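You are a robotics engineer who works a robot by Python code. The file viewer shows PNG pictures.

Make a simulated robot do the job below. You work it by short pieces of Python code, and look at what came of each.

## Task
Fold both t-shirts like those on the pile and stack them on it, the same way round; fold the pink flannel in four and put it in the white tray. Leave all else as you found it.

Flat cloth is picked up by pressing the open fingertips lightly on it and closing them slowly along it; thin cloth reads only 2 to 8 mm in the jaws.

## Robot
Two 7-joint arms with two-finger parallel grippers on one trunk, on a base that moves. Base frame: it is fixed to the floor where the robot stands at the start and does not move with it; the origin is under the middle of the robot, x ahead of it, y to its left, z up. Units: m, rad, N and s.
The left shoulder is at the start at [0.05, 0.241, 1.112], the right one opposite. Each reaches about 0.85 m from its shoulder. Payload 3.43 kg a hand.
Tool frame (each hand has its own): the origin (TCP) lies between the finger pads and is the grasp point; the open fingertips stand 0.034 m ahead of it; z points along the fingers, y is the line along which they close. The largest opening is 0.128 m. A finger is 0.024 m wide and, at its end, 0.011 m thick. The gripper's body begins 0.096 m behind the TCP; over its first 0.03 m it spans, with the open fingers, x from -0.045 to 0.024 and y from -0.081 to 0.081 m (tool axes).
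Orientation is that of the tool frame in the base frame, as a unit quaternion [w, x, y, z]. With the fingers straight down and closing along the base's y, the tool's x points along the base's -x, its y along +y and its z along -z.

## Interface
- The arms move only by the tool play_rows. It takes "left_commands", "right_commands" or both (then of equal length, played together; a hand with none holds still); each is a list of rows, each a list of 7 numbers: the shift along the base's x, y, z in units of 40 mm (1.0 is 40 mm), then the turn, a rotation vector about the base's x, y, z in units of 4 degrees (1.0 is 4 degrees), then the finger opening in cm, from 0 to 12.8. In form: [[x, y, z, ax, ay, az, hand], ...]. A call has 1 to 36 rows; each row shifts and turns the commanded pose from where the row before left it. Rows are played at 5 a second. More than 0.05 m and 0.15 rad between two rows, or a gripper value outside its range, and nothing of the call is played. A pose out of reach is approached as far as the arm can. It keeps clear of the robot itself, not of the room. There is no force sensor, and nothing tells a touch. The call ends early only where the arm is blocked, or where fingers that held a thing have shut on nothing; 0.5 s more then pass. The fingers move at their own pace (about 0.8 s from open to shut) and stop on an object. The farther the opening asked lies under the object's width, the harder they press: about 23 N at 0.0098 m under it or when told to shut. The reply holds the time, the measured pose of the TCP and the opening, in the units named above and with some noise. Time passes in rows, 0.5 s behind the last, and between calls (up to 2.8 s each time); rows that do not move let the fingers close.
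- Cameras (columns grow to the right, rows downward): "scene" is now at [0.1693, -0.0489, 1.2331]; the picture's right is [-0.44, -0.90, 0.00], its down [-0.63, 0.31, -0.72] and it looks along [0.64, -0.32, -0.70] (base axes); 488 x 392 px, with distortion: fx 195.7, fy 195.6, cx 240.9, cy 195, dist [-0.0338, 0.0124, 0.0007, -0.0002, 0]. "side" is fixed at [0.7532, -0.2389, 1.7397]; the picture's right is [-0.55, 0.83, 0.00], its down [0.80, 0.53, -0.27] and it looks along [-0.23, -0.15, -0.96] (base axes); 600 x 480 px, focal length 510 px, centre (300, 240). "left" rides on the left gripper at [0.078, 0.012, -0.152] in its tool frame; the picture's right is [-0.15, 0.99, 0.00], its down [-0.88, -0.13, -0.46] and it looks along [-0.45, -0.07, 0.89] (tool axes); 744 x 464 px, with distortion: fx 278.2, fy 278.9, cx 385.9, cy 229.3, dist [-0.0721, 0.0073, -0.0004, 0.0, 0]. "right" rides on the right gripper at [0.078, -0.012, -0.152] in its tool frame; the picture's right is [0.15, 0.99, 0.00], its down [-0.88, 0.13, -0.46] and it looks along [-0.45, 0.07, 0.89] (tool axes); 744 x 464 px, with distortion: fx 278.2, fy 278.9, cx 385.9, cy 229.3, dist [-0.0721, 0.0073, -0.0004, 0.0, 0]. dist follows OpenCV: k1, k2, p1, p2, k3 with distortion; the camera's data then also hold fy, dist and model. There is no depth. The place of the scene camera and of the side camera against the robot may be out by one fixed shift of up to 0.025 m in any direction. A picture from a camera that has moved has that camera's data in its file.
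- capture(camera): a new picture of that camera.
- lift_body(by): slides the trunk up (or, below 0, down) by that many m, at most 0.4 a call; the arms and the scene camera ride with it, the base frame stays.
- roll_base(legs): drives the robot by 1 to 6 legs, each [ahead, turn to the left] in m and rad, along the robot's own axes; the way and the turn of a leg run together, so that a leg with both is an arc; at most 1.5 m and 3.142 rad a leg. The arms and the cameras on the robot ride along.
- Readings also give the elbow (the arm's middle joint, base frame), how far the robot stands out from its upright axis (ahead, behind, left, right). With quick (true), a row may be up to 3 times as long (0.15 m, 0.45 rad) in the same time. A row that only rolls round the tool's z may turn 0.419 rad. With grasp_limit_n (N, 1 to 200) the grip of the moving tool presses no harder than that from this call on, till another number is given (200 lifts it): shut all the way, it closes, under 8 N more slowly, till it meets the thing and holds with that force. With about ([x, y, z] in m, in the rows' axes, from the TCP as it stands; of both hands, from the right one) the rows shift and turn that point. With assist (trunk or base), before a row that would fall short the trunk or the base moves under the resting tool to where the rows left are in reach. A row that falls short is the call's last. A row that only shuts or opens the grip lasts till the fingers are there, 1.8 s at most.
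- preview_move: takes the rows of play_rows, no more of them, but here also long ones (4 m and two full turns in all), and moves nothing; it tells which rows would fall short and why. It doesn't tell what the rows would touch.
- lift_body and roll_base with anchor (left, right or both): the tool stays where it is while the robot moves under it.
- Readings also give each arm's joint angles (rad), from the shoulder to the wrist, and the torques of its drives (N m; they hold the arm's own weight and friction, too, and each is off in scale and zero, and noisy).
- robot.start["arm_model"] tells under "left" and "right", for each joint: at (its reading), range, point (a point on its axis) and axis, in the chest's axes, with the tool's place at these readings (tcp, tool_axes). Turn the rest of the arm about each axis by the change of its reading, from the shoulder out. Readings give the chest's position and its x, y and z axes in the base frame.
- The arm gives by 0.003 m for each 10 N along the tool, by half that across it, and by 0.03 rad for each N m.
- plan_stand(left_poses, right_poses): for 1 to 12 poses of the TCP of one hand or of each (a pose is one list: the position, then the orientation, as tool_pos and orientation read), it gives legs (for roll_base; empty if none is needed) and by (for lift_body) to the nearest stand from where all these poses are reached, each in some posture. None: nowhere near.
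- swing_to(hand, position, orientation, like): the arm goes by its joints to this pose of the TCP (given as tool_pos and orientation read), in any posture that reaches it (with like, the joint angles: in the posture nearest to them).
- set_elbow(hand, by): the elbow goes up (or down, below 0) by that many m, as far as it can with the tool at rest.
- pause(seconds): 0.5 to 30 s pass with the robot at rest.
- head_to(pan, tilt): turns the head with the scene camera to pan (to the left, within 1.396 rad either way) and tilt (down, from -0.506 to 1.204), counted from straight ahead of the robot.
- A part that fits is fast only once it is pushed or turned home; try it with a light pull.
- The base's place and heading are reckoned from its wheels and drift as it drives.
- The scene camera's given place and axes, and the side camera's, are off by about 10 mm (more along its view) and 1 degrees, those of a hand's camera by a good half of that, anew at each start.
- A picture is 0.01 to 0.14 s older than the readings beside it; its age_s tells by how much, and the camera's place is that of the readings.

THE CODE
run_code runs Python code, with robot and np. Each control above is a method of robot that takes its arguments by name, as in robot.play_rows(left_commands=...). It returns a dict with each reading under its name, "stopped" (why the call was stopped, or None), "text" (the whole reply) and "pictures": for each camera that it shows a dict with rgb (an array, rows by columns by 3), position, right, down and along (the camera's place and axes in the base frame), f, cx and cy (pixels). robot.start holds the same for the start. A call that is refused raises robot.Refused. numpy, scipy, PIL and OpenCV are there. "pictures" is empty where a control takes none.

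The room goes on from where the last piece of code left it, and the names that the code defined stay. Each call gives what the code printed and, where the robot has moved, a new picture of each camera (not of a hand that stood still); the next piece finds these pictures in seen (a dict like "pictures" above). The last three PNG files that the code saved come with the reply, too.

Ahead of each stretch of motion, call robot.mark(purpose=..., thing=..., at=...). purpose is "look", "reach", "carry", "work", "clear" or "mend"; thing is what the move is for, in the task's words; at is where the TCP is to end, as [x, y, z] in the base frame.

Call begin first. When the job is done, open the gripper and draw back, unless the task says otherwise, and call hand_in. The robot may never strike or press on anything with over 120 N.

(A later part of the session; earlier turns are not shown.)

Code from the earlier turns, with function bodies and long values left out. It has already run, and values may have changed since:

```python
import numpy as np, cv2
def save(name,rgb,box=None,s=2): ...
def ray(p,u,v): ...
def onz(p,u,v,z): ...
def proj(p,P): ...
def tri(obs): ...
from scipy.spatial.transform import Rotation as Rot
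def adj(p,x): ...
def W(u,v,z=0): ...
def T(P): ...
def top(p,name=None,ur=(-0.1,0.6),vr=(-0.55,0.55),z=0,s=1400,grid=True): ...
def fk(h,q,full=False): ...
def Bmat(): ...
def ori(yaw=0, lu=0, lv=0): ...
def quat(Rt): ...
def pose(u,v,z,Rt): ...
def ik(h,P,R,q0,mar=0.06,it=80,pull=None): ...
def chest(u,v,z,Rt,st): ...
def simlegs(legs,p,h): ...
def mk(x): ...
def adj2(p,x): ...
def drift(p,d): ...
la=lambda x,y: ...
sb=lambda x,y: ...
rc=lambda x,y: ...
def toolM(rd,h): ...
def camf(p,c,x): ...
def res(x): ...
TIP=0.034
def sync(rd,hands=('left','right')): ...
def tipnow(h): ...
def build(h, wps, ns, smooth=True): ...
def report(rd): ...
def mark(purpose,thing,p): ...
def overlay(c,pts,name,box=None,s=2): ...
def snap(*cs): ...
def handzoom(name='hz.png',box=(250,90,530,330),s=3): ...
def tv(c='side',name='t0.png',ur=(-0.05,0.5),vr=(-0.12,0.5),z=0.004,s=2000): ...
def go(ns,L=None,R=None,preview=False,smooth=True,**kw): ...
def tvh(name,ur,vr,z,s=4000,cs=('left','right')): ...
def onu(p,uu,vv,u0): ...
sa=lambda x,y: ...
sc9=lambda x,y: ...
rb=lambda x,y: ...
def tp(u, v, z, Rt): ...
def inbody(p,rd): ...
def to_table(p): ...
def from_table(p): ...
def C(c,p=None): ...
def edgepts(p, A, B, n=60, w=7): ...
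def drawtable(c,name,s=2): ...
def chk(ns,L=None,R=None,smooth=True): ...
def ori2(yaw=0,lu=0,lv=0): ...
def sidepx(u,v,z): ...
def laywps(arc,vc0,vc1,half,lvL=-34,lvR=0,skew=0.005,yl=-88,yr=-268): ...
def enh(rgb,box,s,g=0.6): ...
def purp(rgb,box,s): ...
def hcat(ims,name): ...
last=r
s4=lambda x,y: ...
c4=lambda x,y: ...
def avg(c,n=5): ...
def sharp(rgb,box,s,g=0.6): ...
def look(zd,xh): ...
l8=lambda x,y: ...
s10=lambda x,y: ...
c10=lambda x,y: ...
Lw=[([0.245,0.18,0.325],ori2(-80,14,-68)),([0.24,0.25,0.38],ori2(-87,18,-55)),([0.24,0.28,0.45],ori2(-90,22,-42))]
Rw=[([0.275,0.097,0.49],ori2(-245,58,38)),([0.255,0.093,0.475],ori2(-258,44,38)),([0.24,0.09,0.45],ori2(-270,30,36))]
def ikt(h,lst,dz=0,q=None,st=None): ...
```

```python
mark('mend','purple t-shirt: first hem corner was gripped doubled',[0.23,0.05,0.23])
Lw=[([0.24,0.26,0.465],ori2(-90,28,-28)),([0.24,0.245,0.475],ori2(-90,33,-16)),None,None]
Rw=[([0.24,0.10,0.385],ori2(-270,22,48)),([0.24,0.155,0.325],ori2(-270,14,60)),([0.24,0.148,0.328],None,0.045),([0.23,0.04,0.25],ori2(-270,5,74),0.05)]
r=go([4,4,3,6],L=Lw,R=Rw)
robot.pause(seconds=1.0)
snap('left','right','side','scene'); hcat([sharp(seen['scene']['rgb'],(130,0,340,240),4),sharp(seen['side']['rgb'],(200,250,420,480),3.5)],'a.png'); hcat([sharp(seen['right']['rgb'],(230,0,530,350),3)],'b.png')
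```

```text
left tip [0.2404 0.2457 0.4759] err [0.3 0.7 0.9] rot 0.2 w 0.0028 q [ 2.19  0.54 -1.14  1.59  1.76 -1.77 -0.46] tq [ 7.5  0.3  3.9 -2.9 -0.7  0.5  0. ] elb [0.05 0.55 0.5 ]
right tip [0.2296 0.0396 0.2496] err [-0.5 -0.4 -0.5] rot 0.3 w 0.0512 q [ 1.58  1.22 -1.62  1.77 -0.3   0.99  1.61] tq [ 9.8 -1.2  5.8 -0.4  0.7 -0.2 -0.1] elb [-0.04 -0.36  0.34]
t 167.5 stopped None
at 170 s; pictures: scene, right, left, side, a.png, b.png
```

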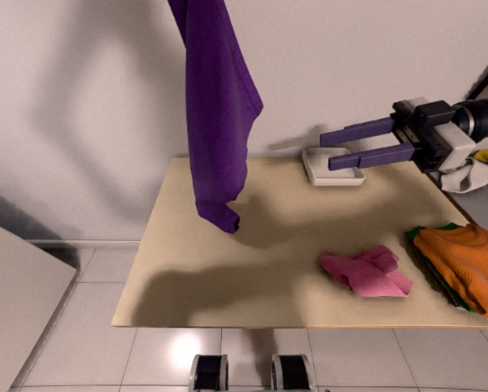

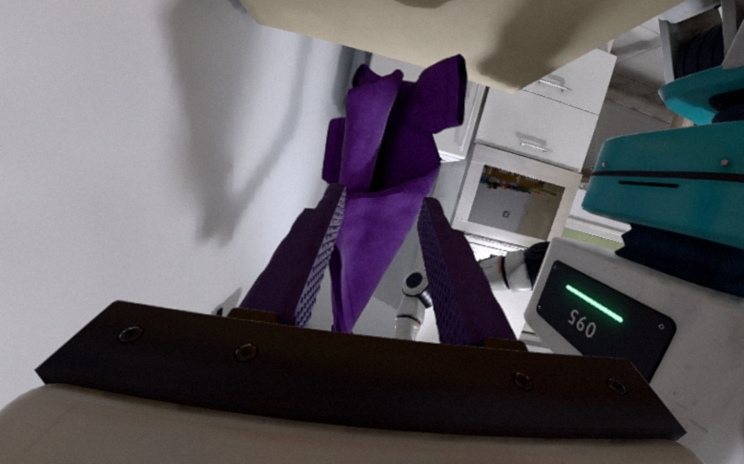

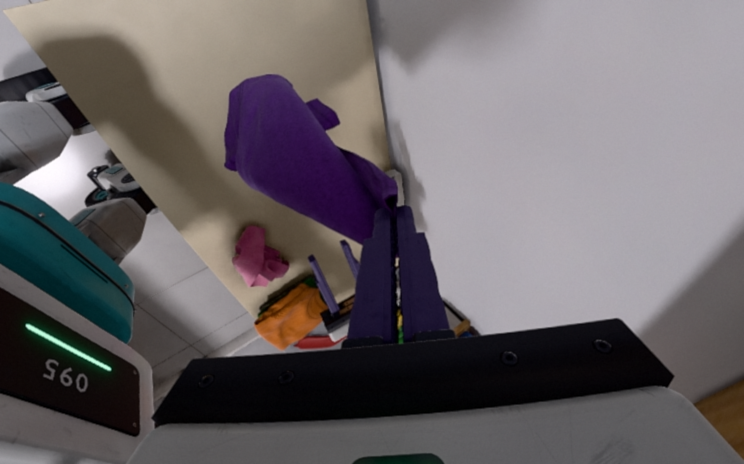

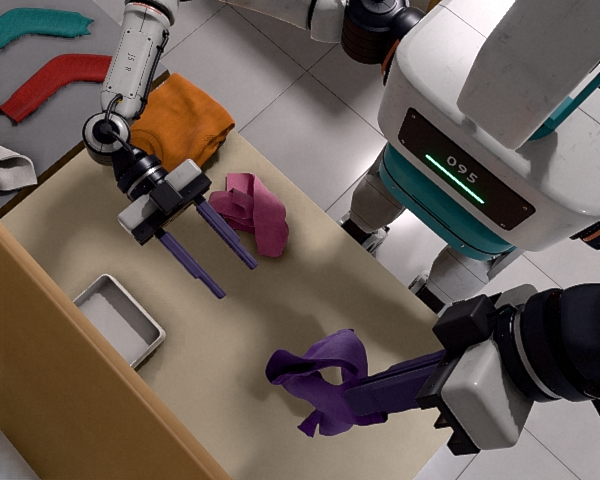

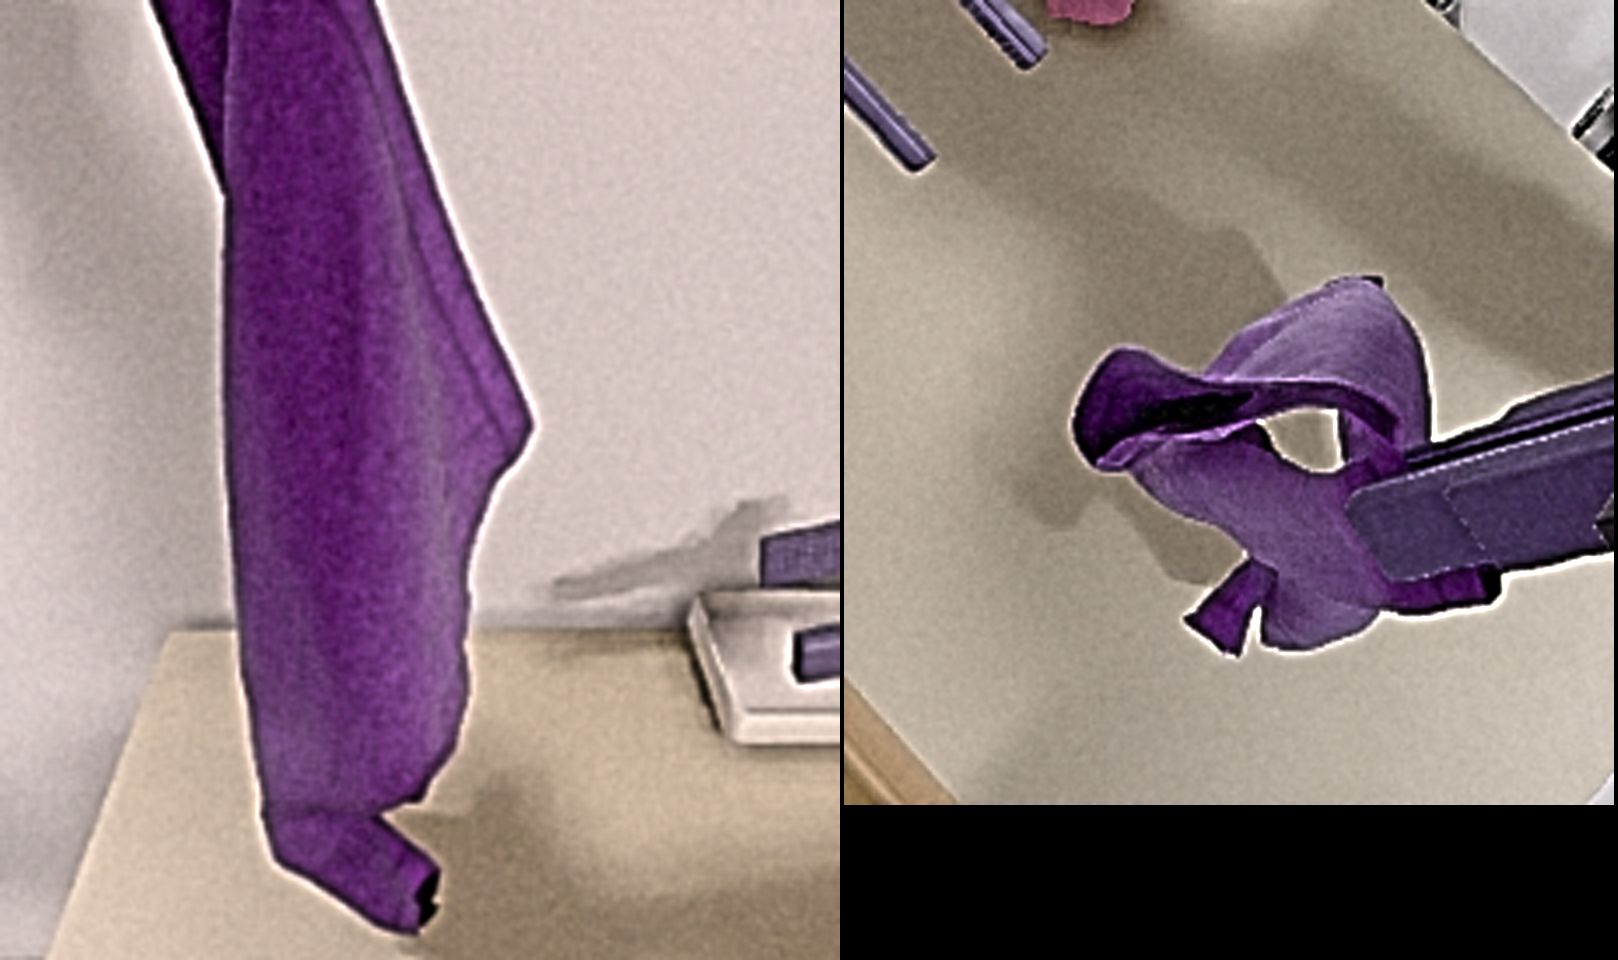

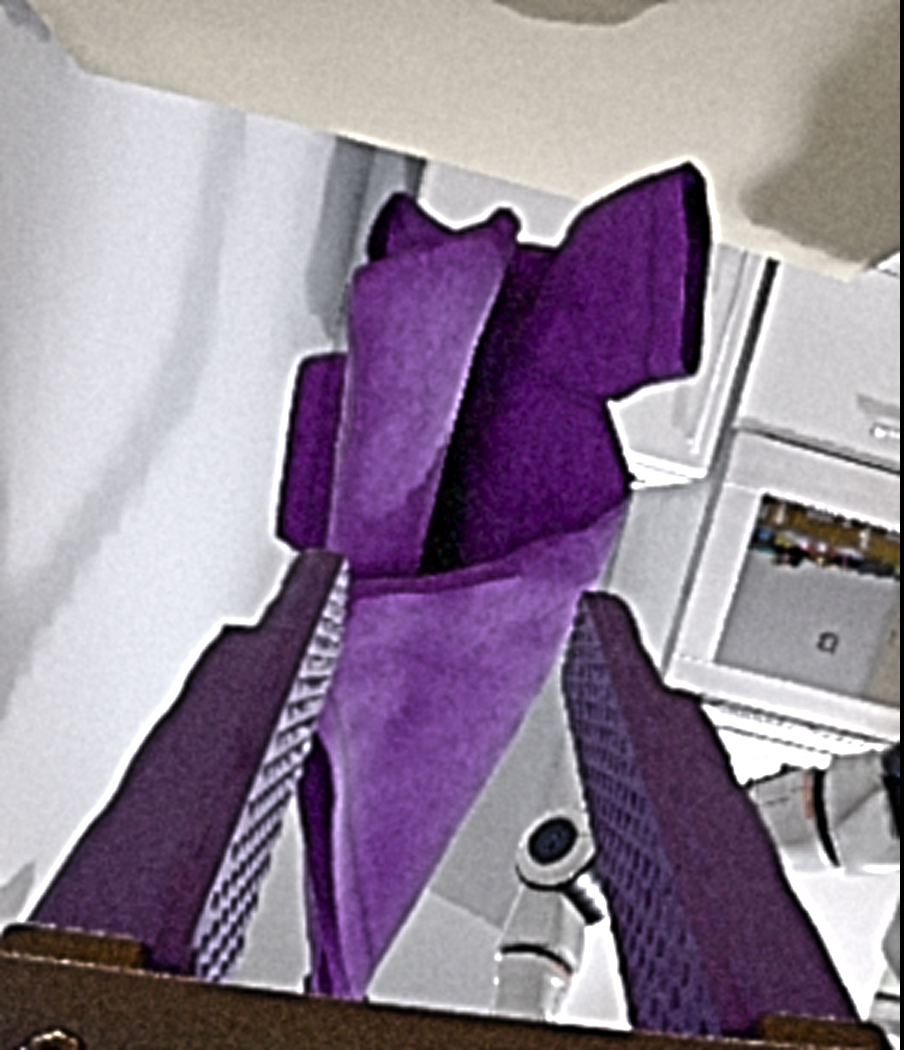

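```python
c4=lambda x,y:(130+x/4-.5,y/4-.5); s35=lambda x,y:(200+(x-844)/3.5-.5,250+y/3.5-.5); r3=lambda x,y:(230+x/3-.5,y/3-.5)
tl=tipnow('left')[0]
for n,o in [('cornerA',[(C('side'),*s35(1078,415)),(C('scene'),*c4(532,430))]),('cornerA near',[(C('side'),*s35(1110,352)),(C('scene'),*c4(532,430))]),('sleeve tip',[(C('right'),*r3(692,165)),(C('scene'),*c4(415,930))]),('sleeve up',[(C('right'),*r3(698,372)),(C('scene'),*c4(438,875))]),('armpit',[(C('right'),*r3(610,402)),(C('scene'),*c4(380,812))])]:
    X,e=tri(o); print(n,T(X).round(3),e,'from grip',np.linalg.norm(T(X)-tl).round(3))
top(C('side'),'t0.png',(0.12,0.39),(0.08,0.35),0.29,3500)
```

```text
cornerA [0.286 0.152 0.301] [0.004, 0.004] from grip 0.203
cornerA near [0.263 0.15  0.312] [0.0006, 0.0006] from grip 0.19
sleeve tip [0.174 0.206 0.069] [0.0024, 0.0024] from grip 0.414
sleeve up [0.155 0.191 0.149] [0.0007, 0.0007] from grip 0.341
armpit [0.181 0.219 0.164] [0.0007, 0.0007] from grip 0.317
at 170 s; pictures: t0.png
```

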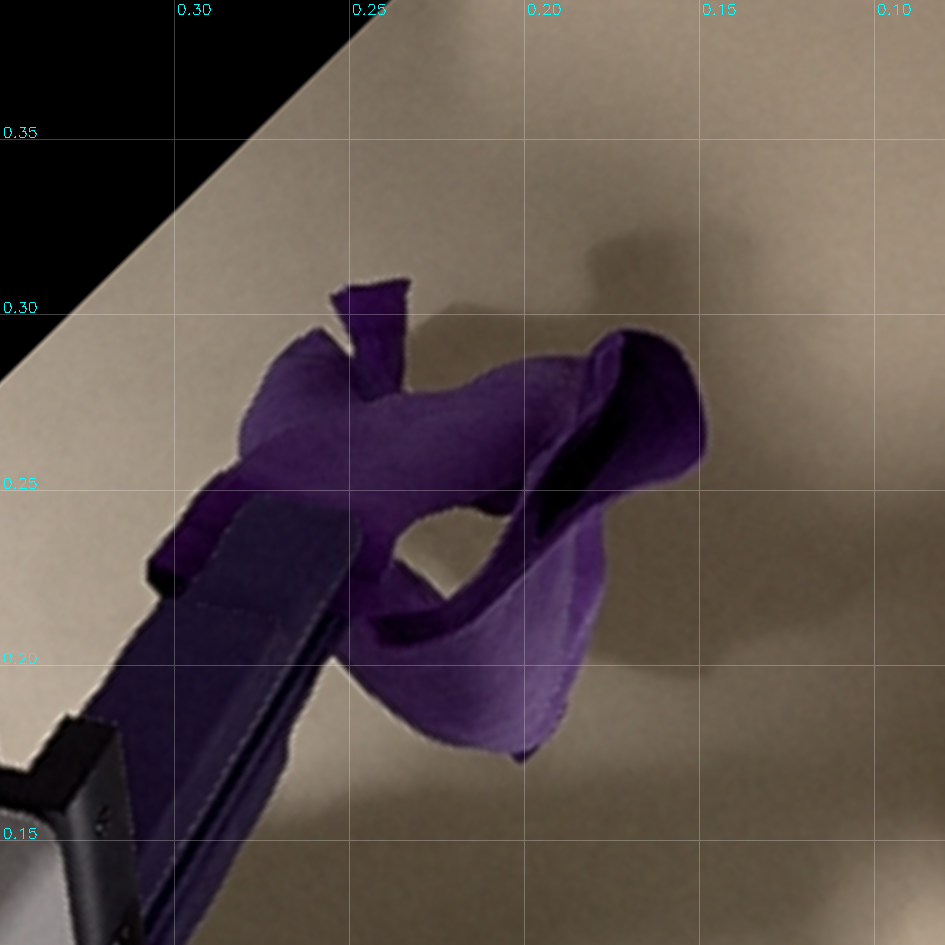

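```python
dR=np.array([-0.12,0.99,0.0]); dR/=np.linalg.norm(dR); oR=look(dR,[0,0,-1])
mark('reach','purple t-shirt, first hem corner',[0.215,0.17,0.31])
r=go([9,3],L=[([0.24,0.245,0.475],ori2(-130,33,-16)),None],R=[([0.225,0.07,0.312],oR,0.058),None])
snap('right','side','scene'); top(C('side'),'t0.png',(0.12,0.36),(0.02,0.33),0.305,3500); hcat([sharp(seen['right']['rgb'],(290,60,480,300),4),sharp(seen['scene']['rgb'],(180,30,330,180),6)],'b.png')
```

```text
left tip [0.2397 0.246  0.4759] err [-0.3  1.   0.9] rot 0.1 w 0.0028 q [ 2.15  0.52 -1.08  1.59  1.72 -1.81 -1.16] tq [ 7.9 -0.2  3.6 -2.5 -0.7  0.6  0.1] elb [0.05 0.54 0.5 ]
right tip [0.225  0.0697 0.3117] err [ 0.  -0.3 -0.2] rot 0.2 w 0.057 q [ 1.48  1.08 -1.52  1.65 -0.03  1.12  1.54] tq [10.8  0.4  6.  -0.1  0.8  0.  -0.1] elb [-0.   -0.34  0.32]
t 172.1 stopped None
at 172 s; pictures: scene, right, left, side, t0.png, b.png
```

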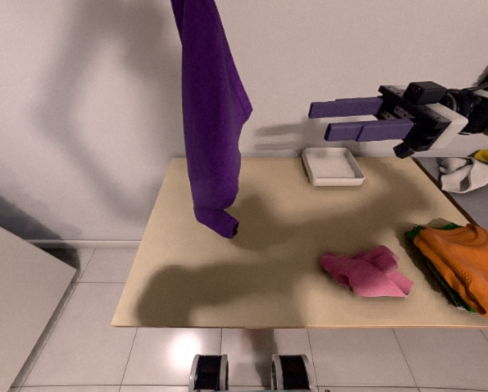

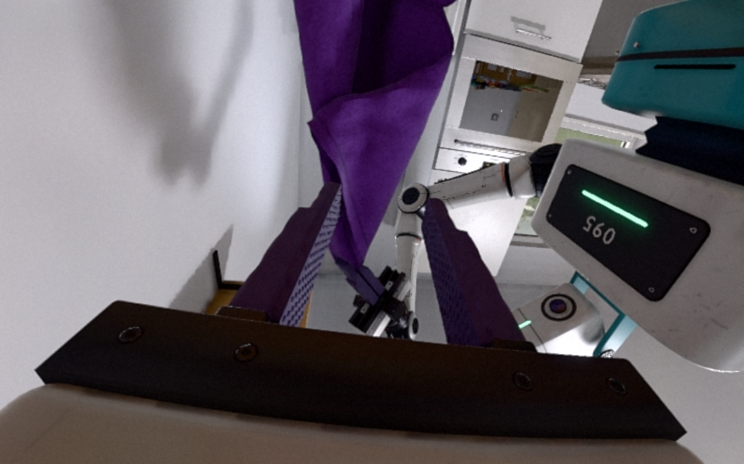

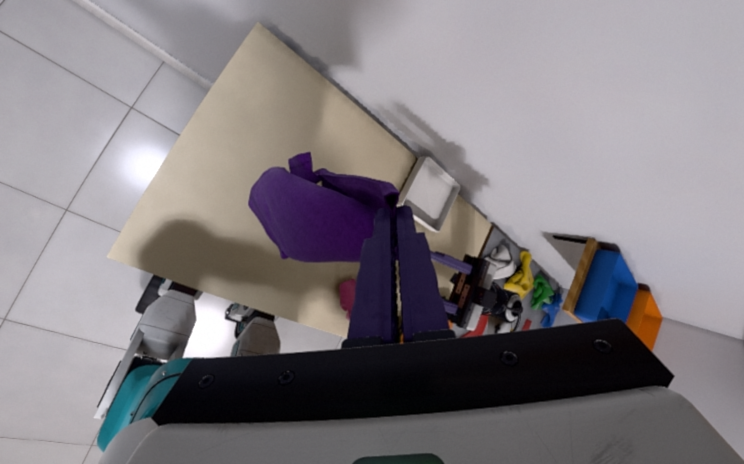

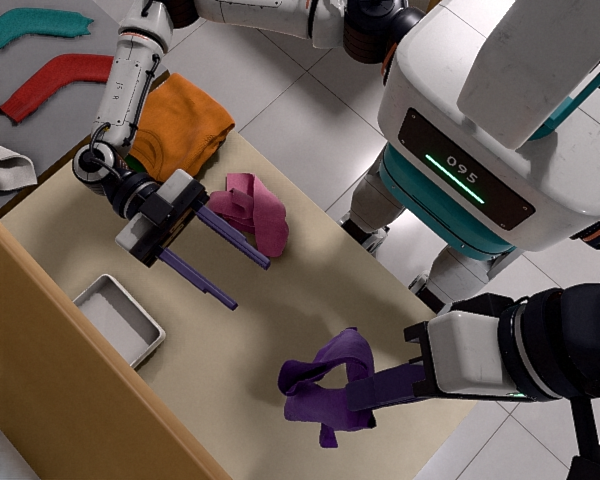

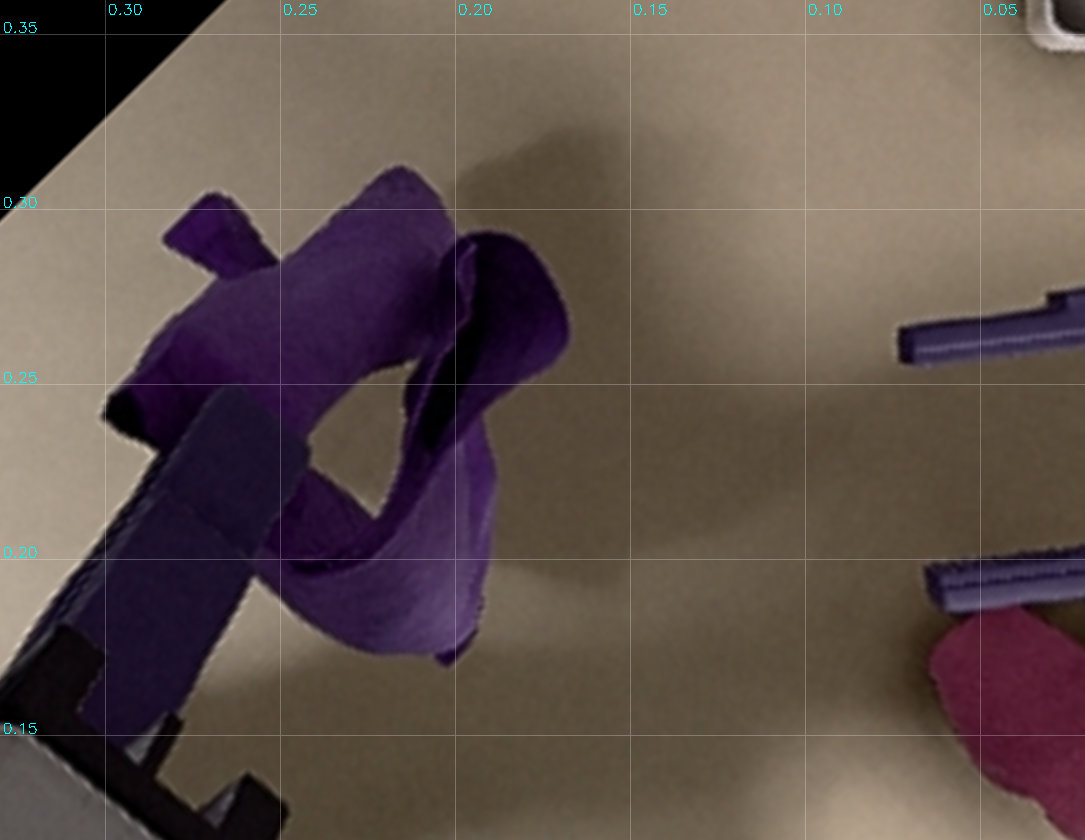

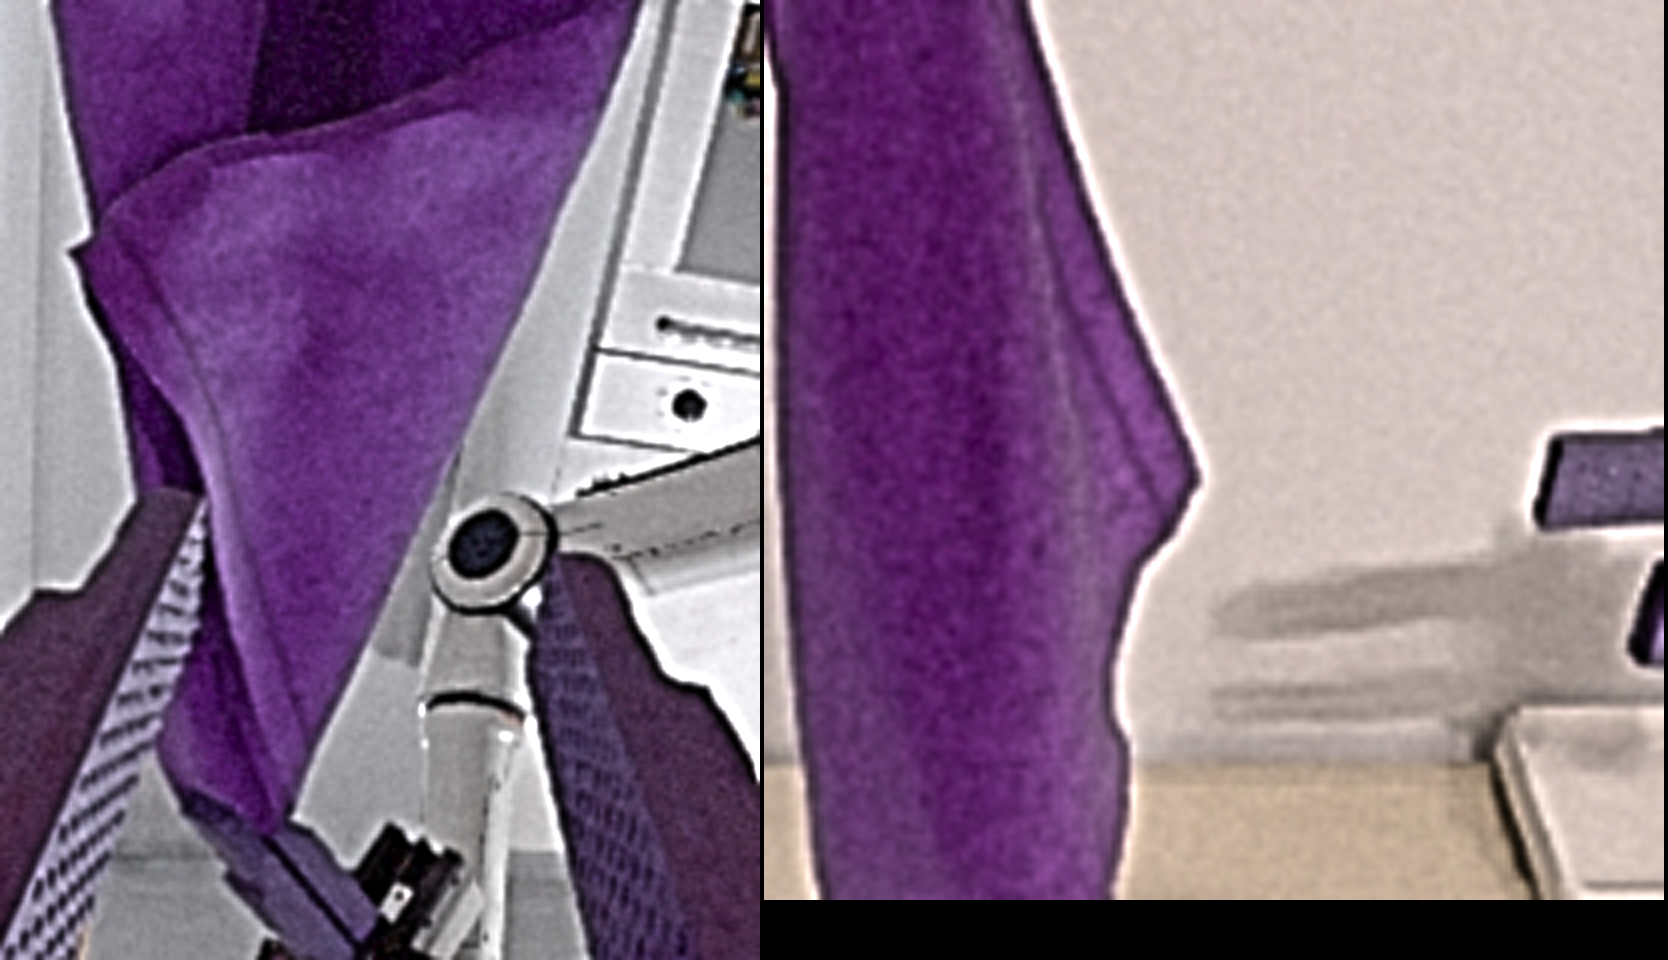

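```python
Rz=lambda a: Rot.from_euler('z',a,degrees=True).as_matrix()
mark('mend','purple t-shirt: turn its free corner toward the right hand',[0.22,0.25,0.465])
r=go([9,3],L=[([0.22,0.25,0.465],Rz(-48)@ori2(-92,33,-16)),None])
snap('right','side','scene'); top(C('side'),'t0.png',(0.10,0.34),(0.02,0.33),0.295,3500); hcat([sharp(seen['right']['rgb'],(290,60,480,300),4),sharp(seen['scene']['rgb'],(180,30,330,180),6)],'b.png')
```

```text
left tip [0.22   0.2502 0.4652] err [0.  0.3 0.2] rot 0.3 w 0.0028 q [ 1.98  0.58 -0.96  1.38  2.04 -1.82 -1.39] tq [ 8.5  0.1  3.  -0.4  0.1  0.8  0.1] elb [0.07 0.56 0.45]
right tip [0.2249 0.0697 0.3117] err [-0.1 -0.3 -0.2] rot 0.2 w 0.057 q [ 1.48  1.08 -1.52  1.65 -0.03  1.12  1.54] tq [10.2 -0.2  6.1  0.   0.8  0.1 -0. ] elb [-0.   -0.34  0.32]
t 174.9 stopped None
at 177 s; pictures: scene, left, side, t0.png, b.png
```

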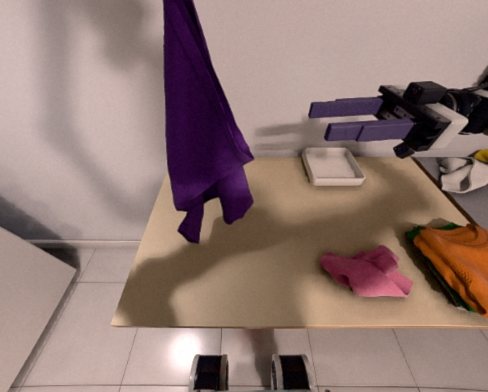

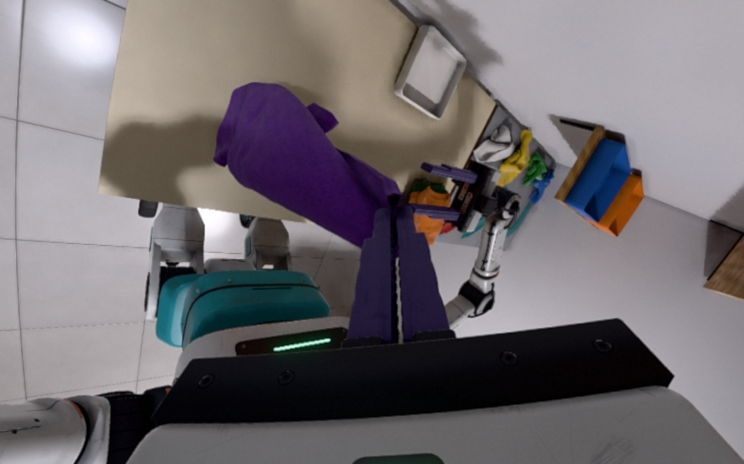

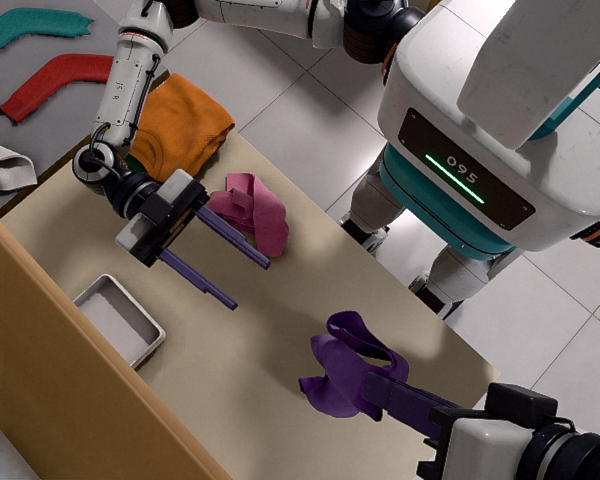

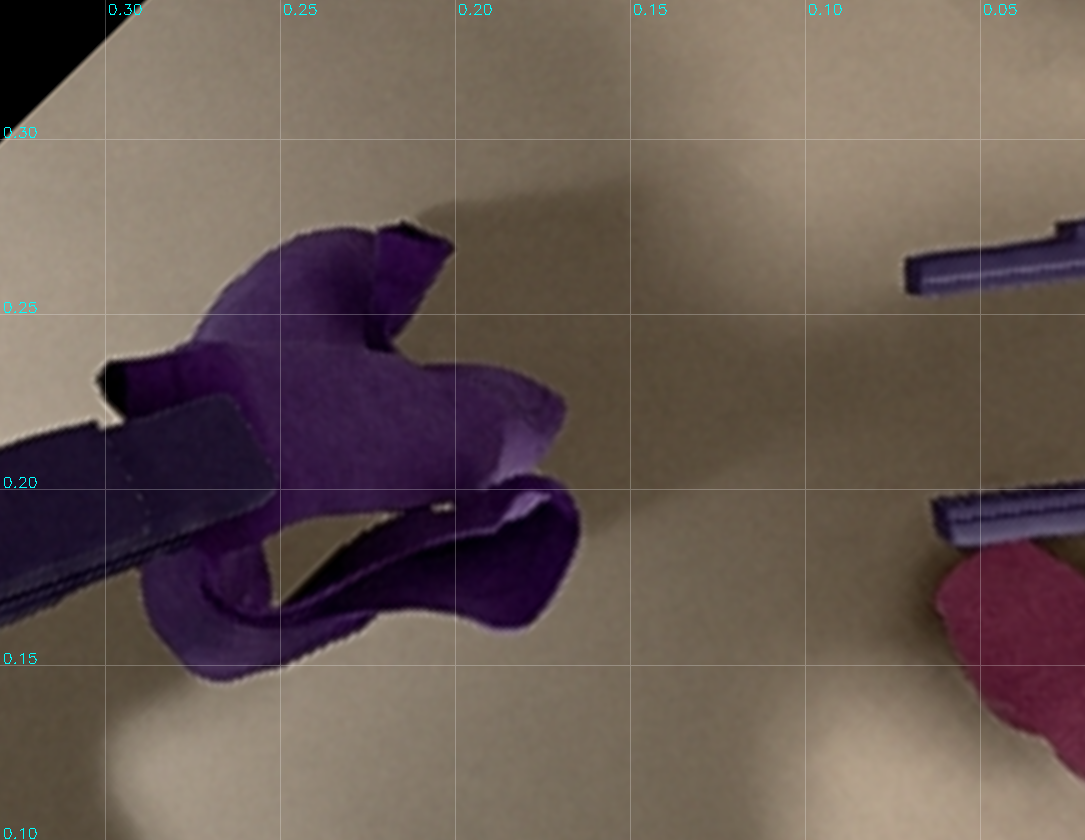

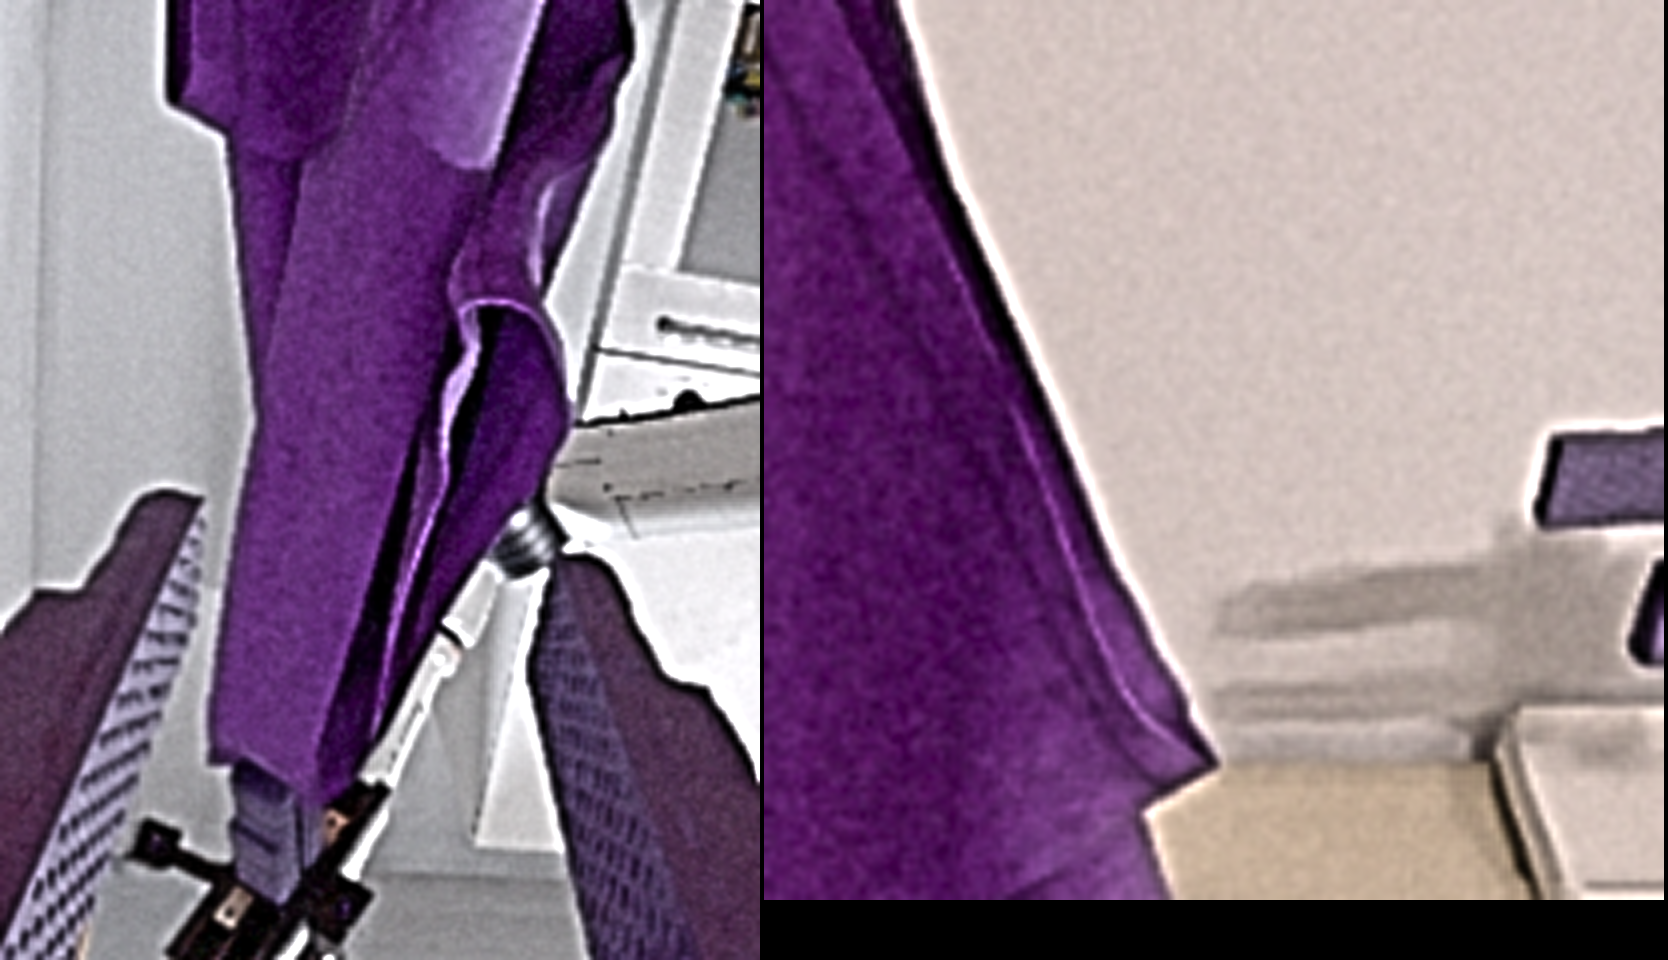

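```python
r4=lambda x,y:(290+x/4-.5,60+y/4-.5); c6=lambda x,y:(180+(x-764)/6-.5,30+y/6-.5)
for n,o in [('bottom',[(C('right'),*r4(500,301)),(C('scene'),*c6(1218,767))]),('bottom s',[(C('right'),*r4(500,301)),(C('side'),*sidepx(0.188,0.165,0.295))]),('far',[(C('right'),*r4(460,310)),(C('side'),*sidepx(0.200,0.171,0.295))]),('near',[(C('right'),*r4(570,420)),(C('side'),*sidepx(0.161,0.184,0.295))]),('near c',[(C('right'),*r4(570,420)),(C('scene'),*c6(1130,700))]),
  ('bulge',[(C('right'),*r4(490,168)),(C('side'),*sidepx(0.222,0.169,0.295))])]:
    X,e=tri(o); print(n,T(X).round(3),e)
```

```text
bottom [0.189 0.164 0.272] [0.0043, 0.0043]
bottom s [0.188 0.165 0.276] [0.003, 0.003]
far [0.199 0.17  0.279] [0.0006, 0.0006]
near [0.162 0.184 0.305] [0.0004, 0.0004]
near c [0.161 0.186 0.306] [0.0003, 0.0003]
bulge [0.209 0.165 0.246] [0.0095, 0.0095]
at 177 s; pictures: none, as the robot has not moved
```

```python
mark('reach','purple t-shirt, first hem corner',[0.182,0.192,0.284])
r=go([4,5],R=[([0.190,0.135,0.286],None,0.056),([0.182,0.192,0.284],)])
snap('right','side','scene'); top(C('side'),'t0.png',(0.10,0.30),(0.08,0.33),0.285,3500); hcat([sharp(seen['right']['rgb'],(290,60,480,300),4),sharp(seen['scene']['rgb'],(180,80,330,230),6)],'b.png')
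```

```text
left tip [0.2201 0.2504 0.4659] err [0.2 0.5 0.9] rot 0.3 w 0.0028 q [ 1.98  0.58 -0.96  1.37  2.04 -1.82 -1.39] tq [ 8.   0.1  3.7 -0.8  0.2  0.7 -0.1] elb [0.07 0.56 0.45]
right tip [0.1818 0.1922 0.2839] err [-0.2  0.3  0. ] rot 0.2 w 0.057 q [ 1.43  0.92 -1.56  1.9  -0.04  0.71  1.47] tq [10.4 -0.5  6.   0.6  0.6  0.  -0. ] elb [ 0.03 -0.31  0.31]
t 179.1 stopped None
at 180 s; pictures: scene, right, side, t0.png, b.png
```

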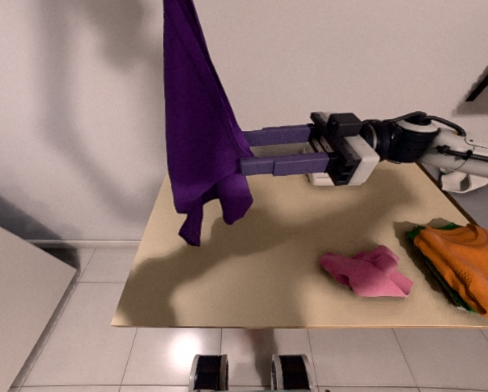

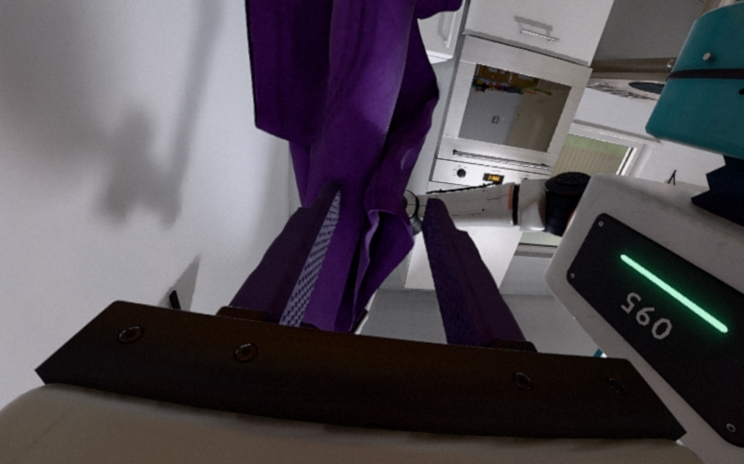

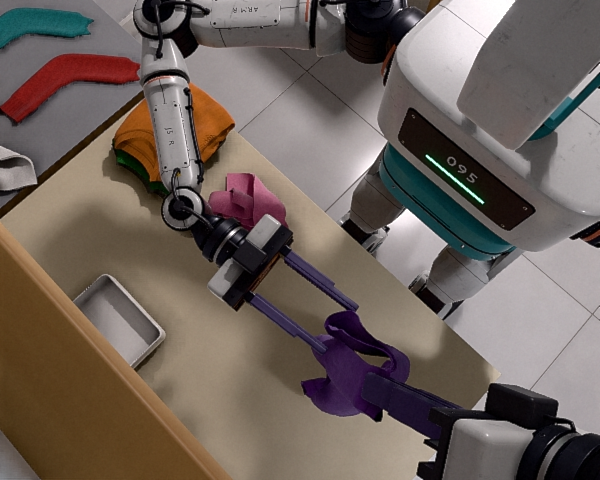

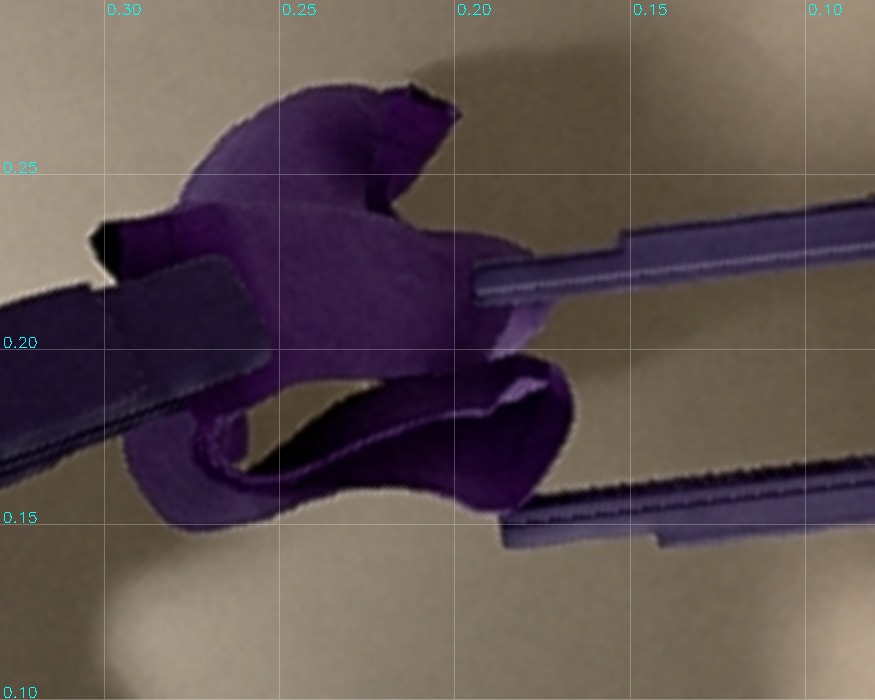

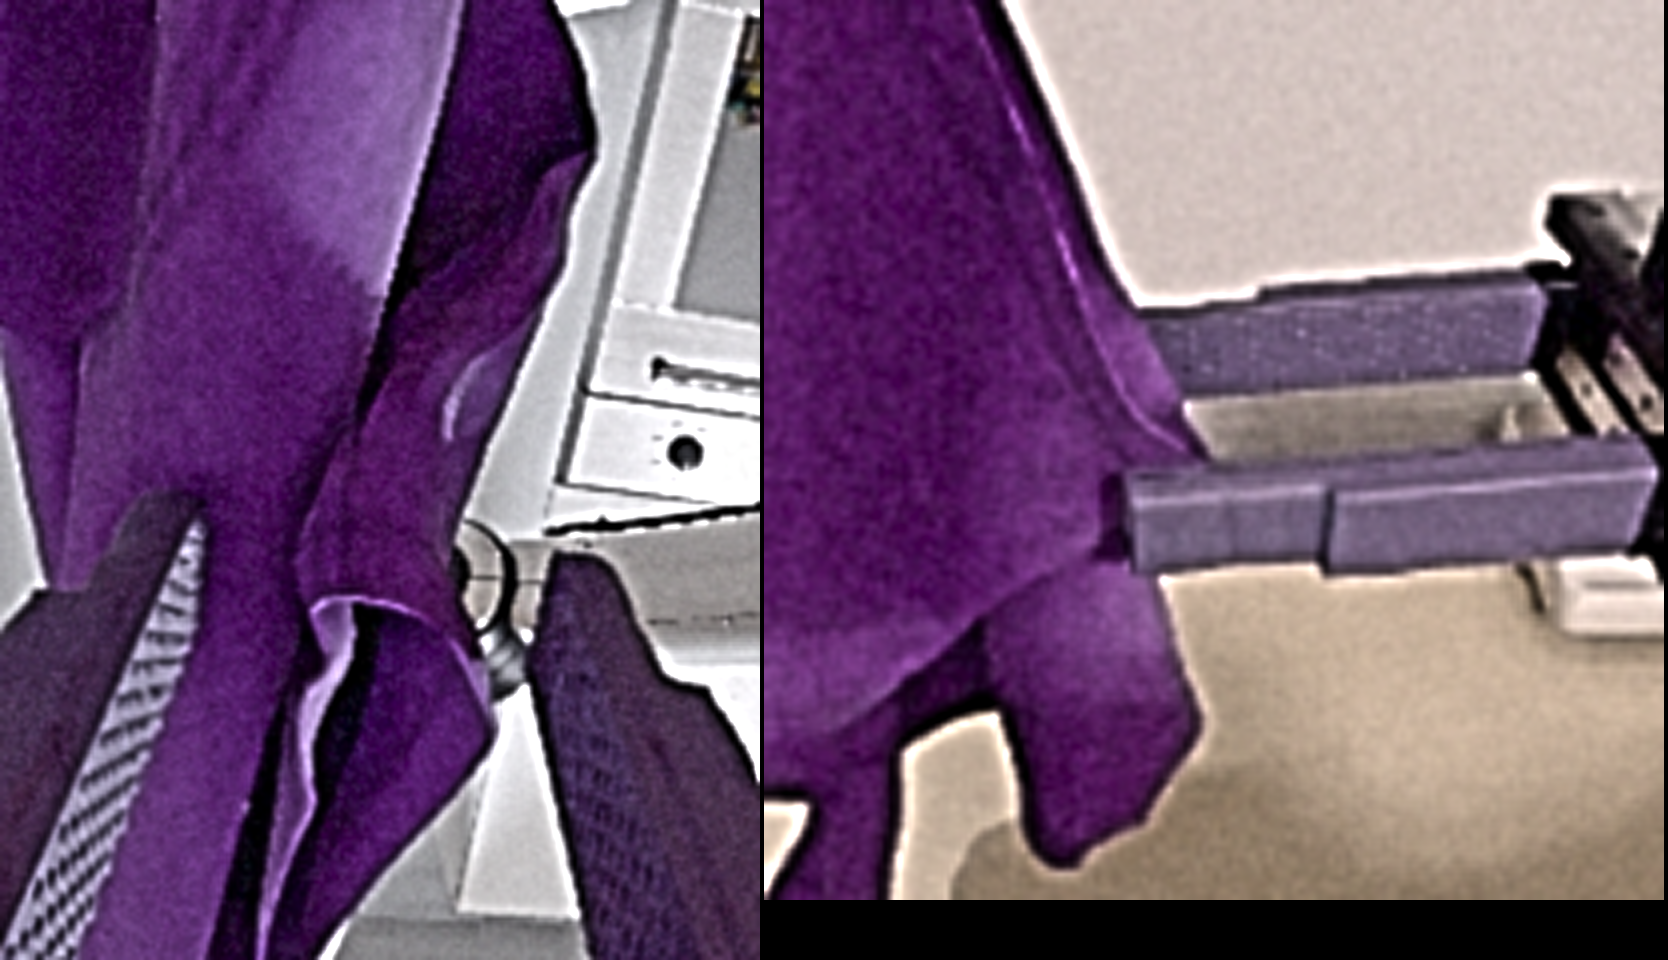

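```python
mark('work','purple t-shirt: pinch the first hem corner',[0.177,0.198,0.284])
r=go([2,4,1,1],R=[([0.176,0.192,0.284],None,0.044),([0.176,0.199,0.285],None,0.006),(None,None,0.0),None],smooth=False)
snap('right','side','scene'); top(C('side'),'t0.png',(0.10,0.30),(0.08,0.33),0.285,3500); hcat([sharp(seen['right']['rgb'],(290,60,480,300),4),sharp(seen['scene']['rgb'],(180,80,330,230),6)],'b.png')
```

```text
left tip [0.2202 0.2506 0.4657] err [0.3 0.7 0.7] rot 0.3 w 0.0028 q [ 1.98  0.58 -0.96  1.37  2.04 -1.82 -1.39] tq [ 8.3 -0.1  3.7 -1.   0.2  0.7 -0. ] elb [0.07 0.56 0.45]
right tip [0.1761 0.1988 0.2849] err [ 0.1 -0.2  0. ] rot 0.3 w 0.0028 q [ 1.43  0.92 -1.56  1.92 -0.04  0.68  1.47] tq [10.7 -0.3  6.1  0.5  0.6  0.2 -0. ] elb [ 0.03 -0.31  0.31]
t 181.9 stopped None
at 182 s; pictures: scene, right, side, t0.png, b.png
```

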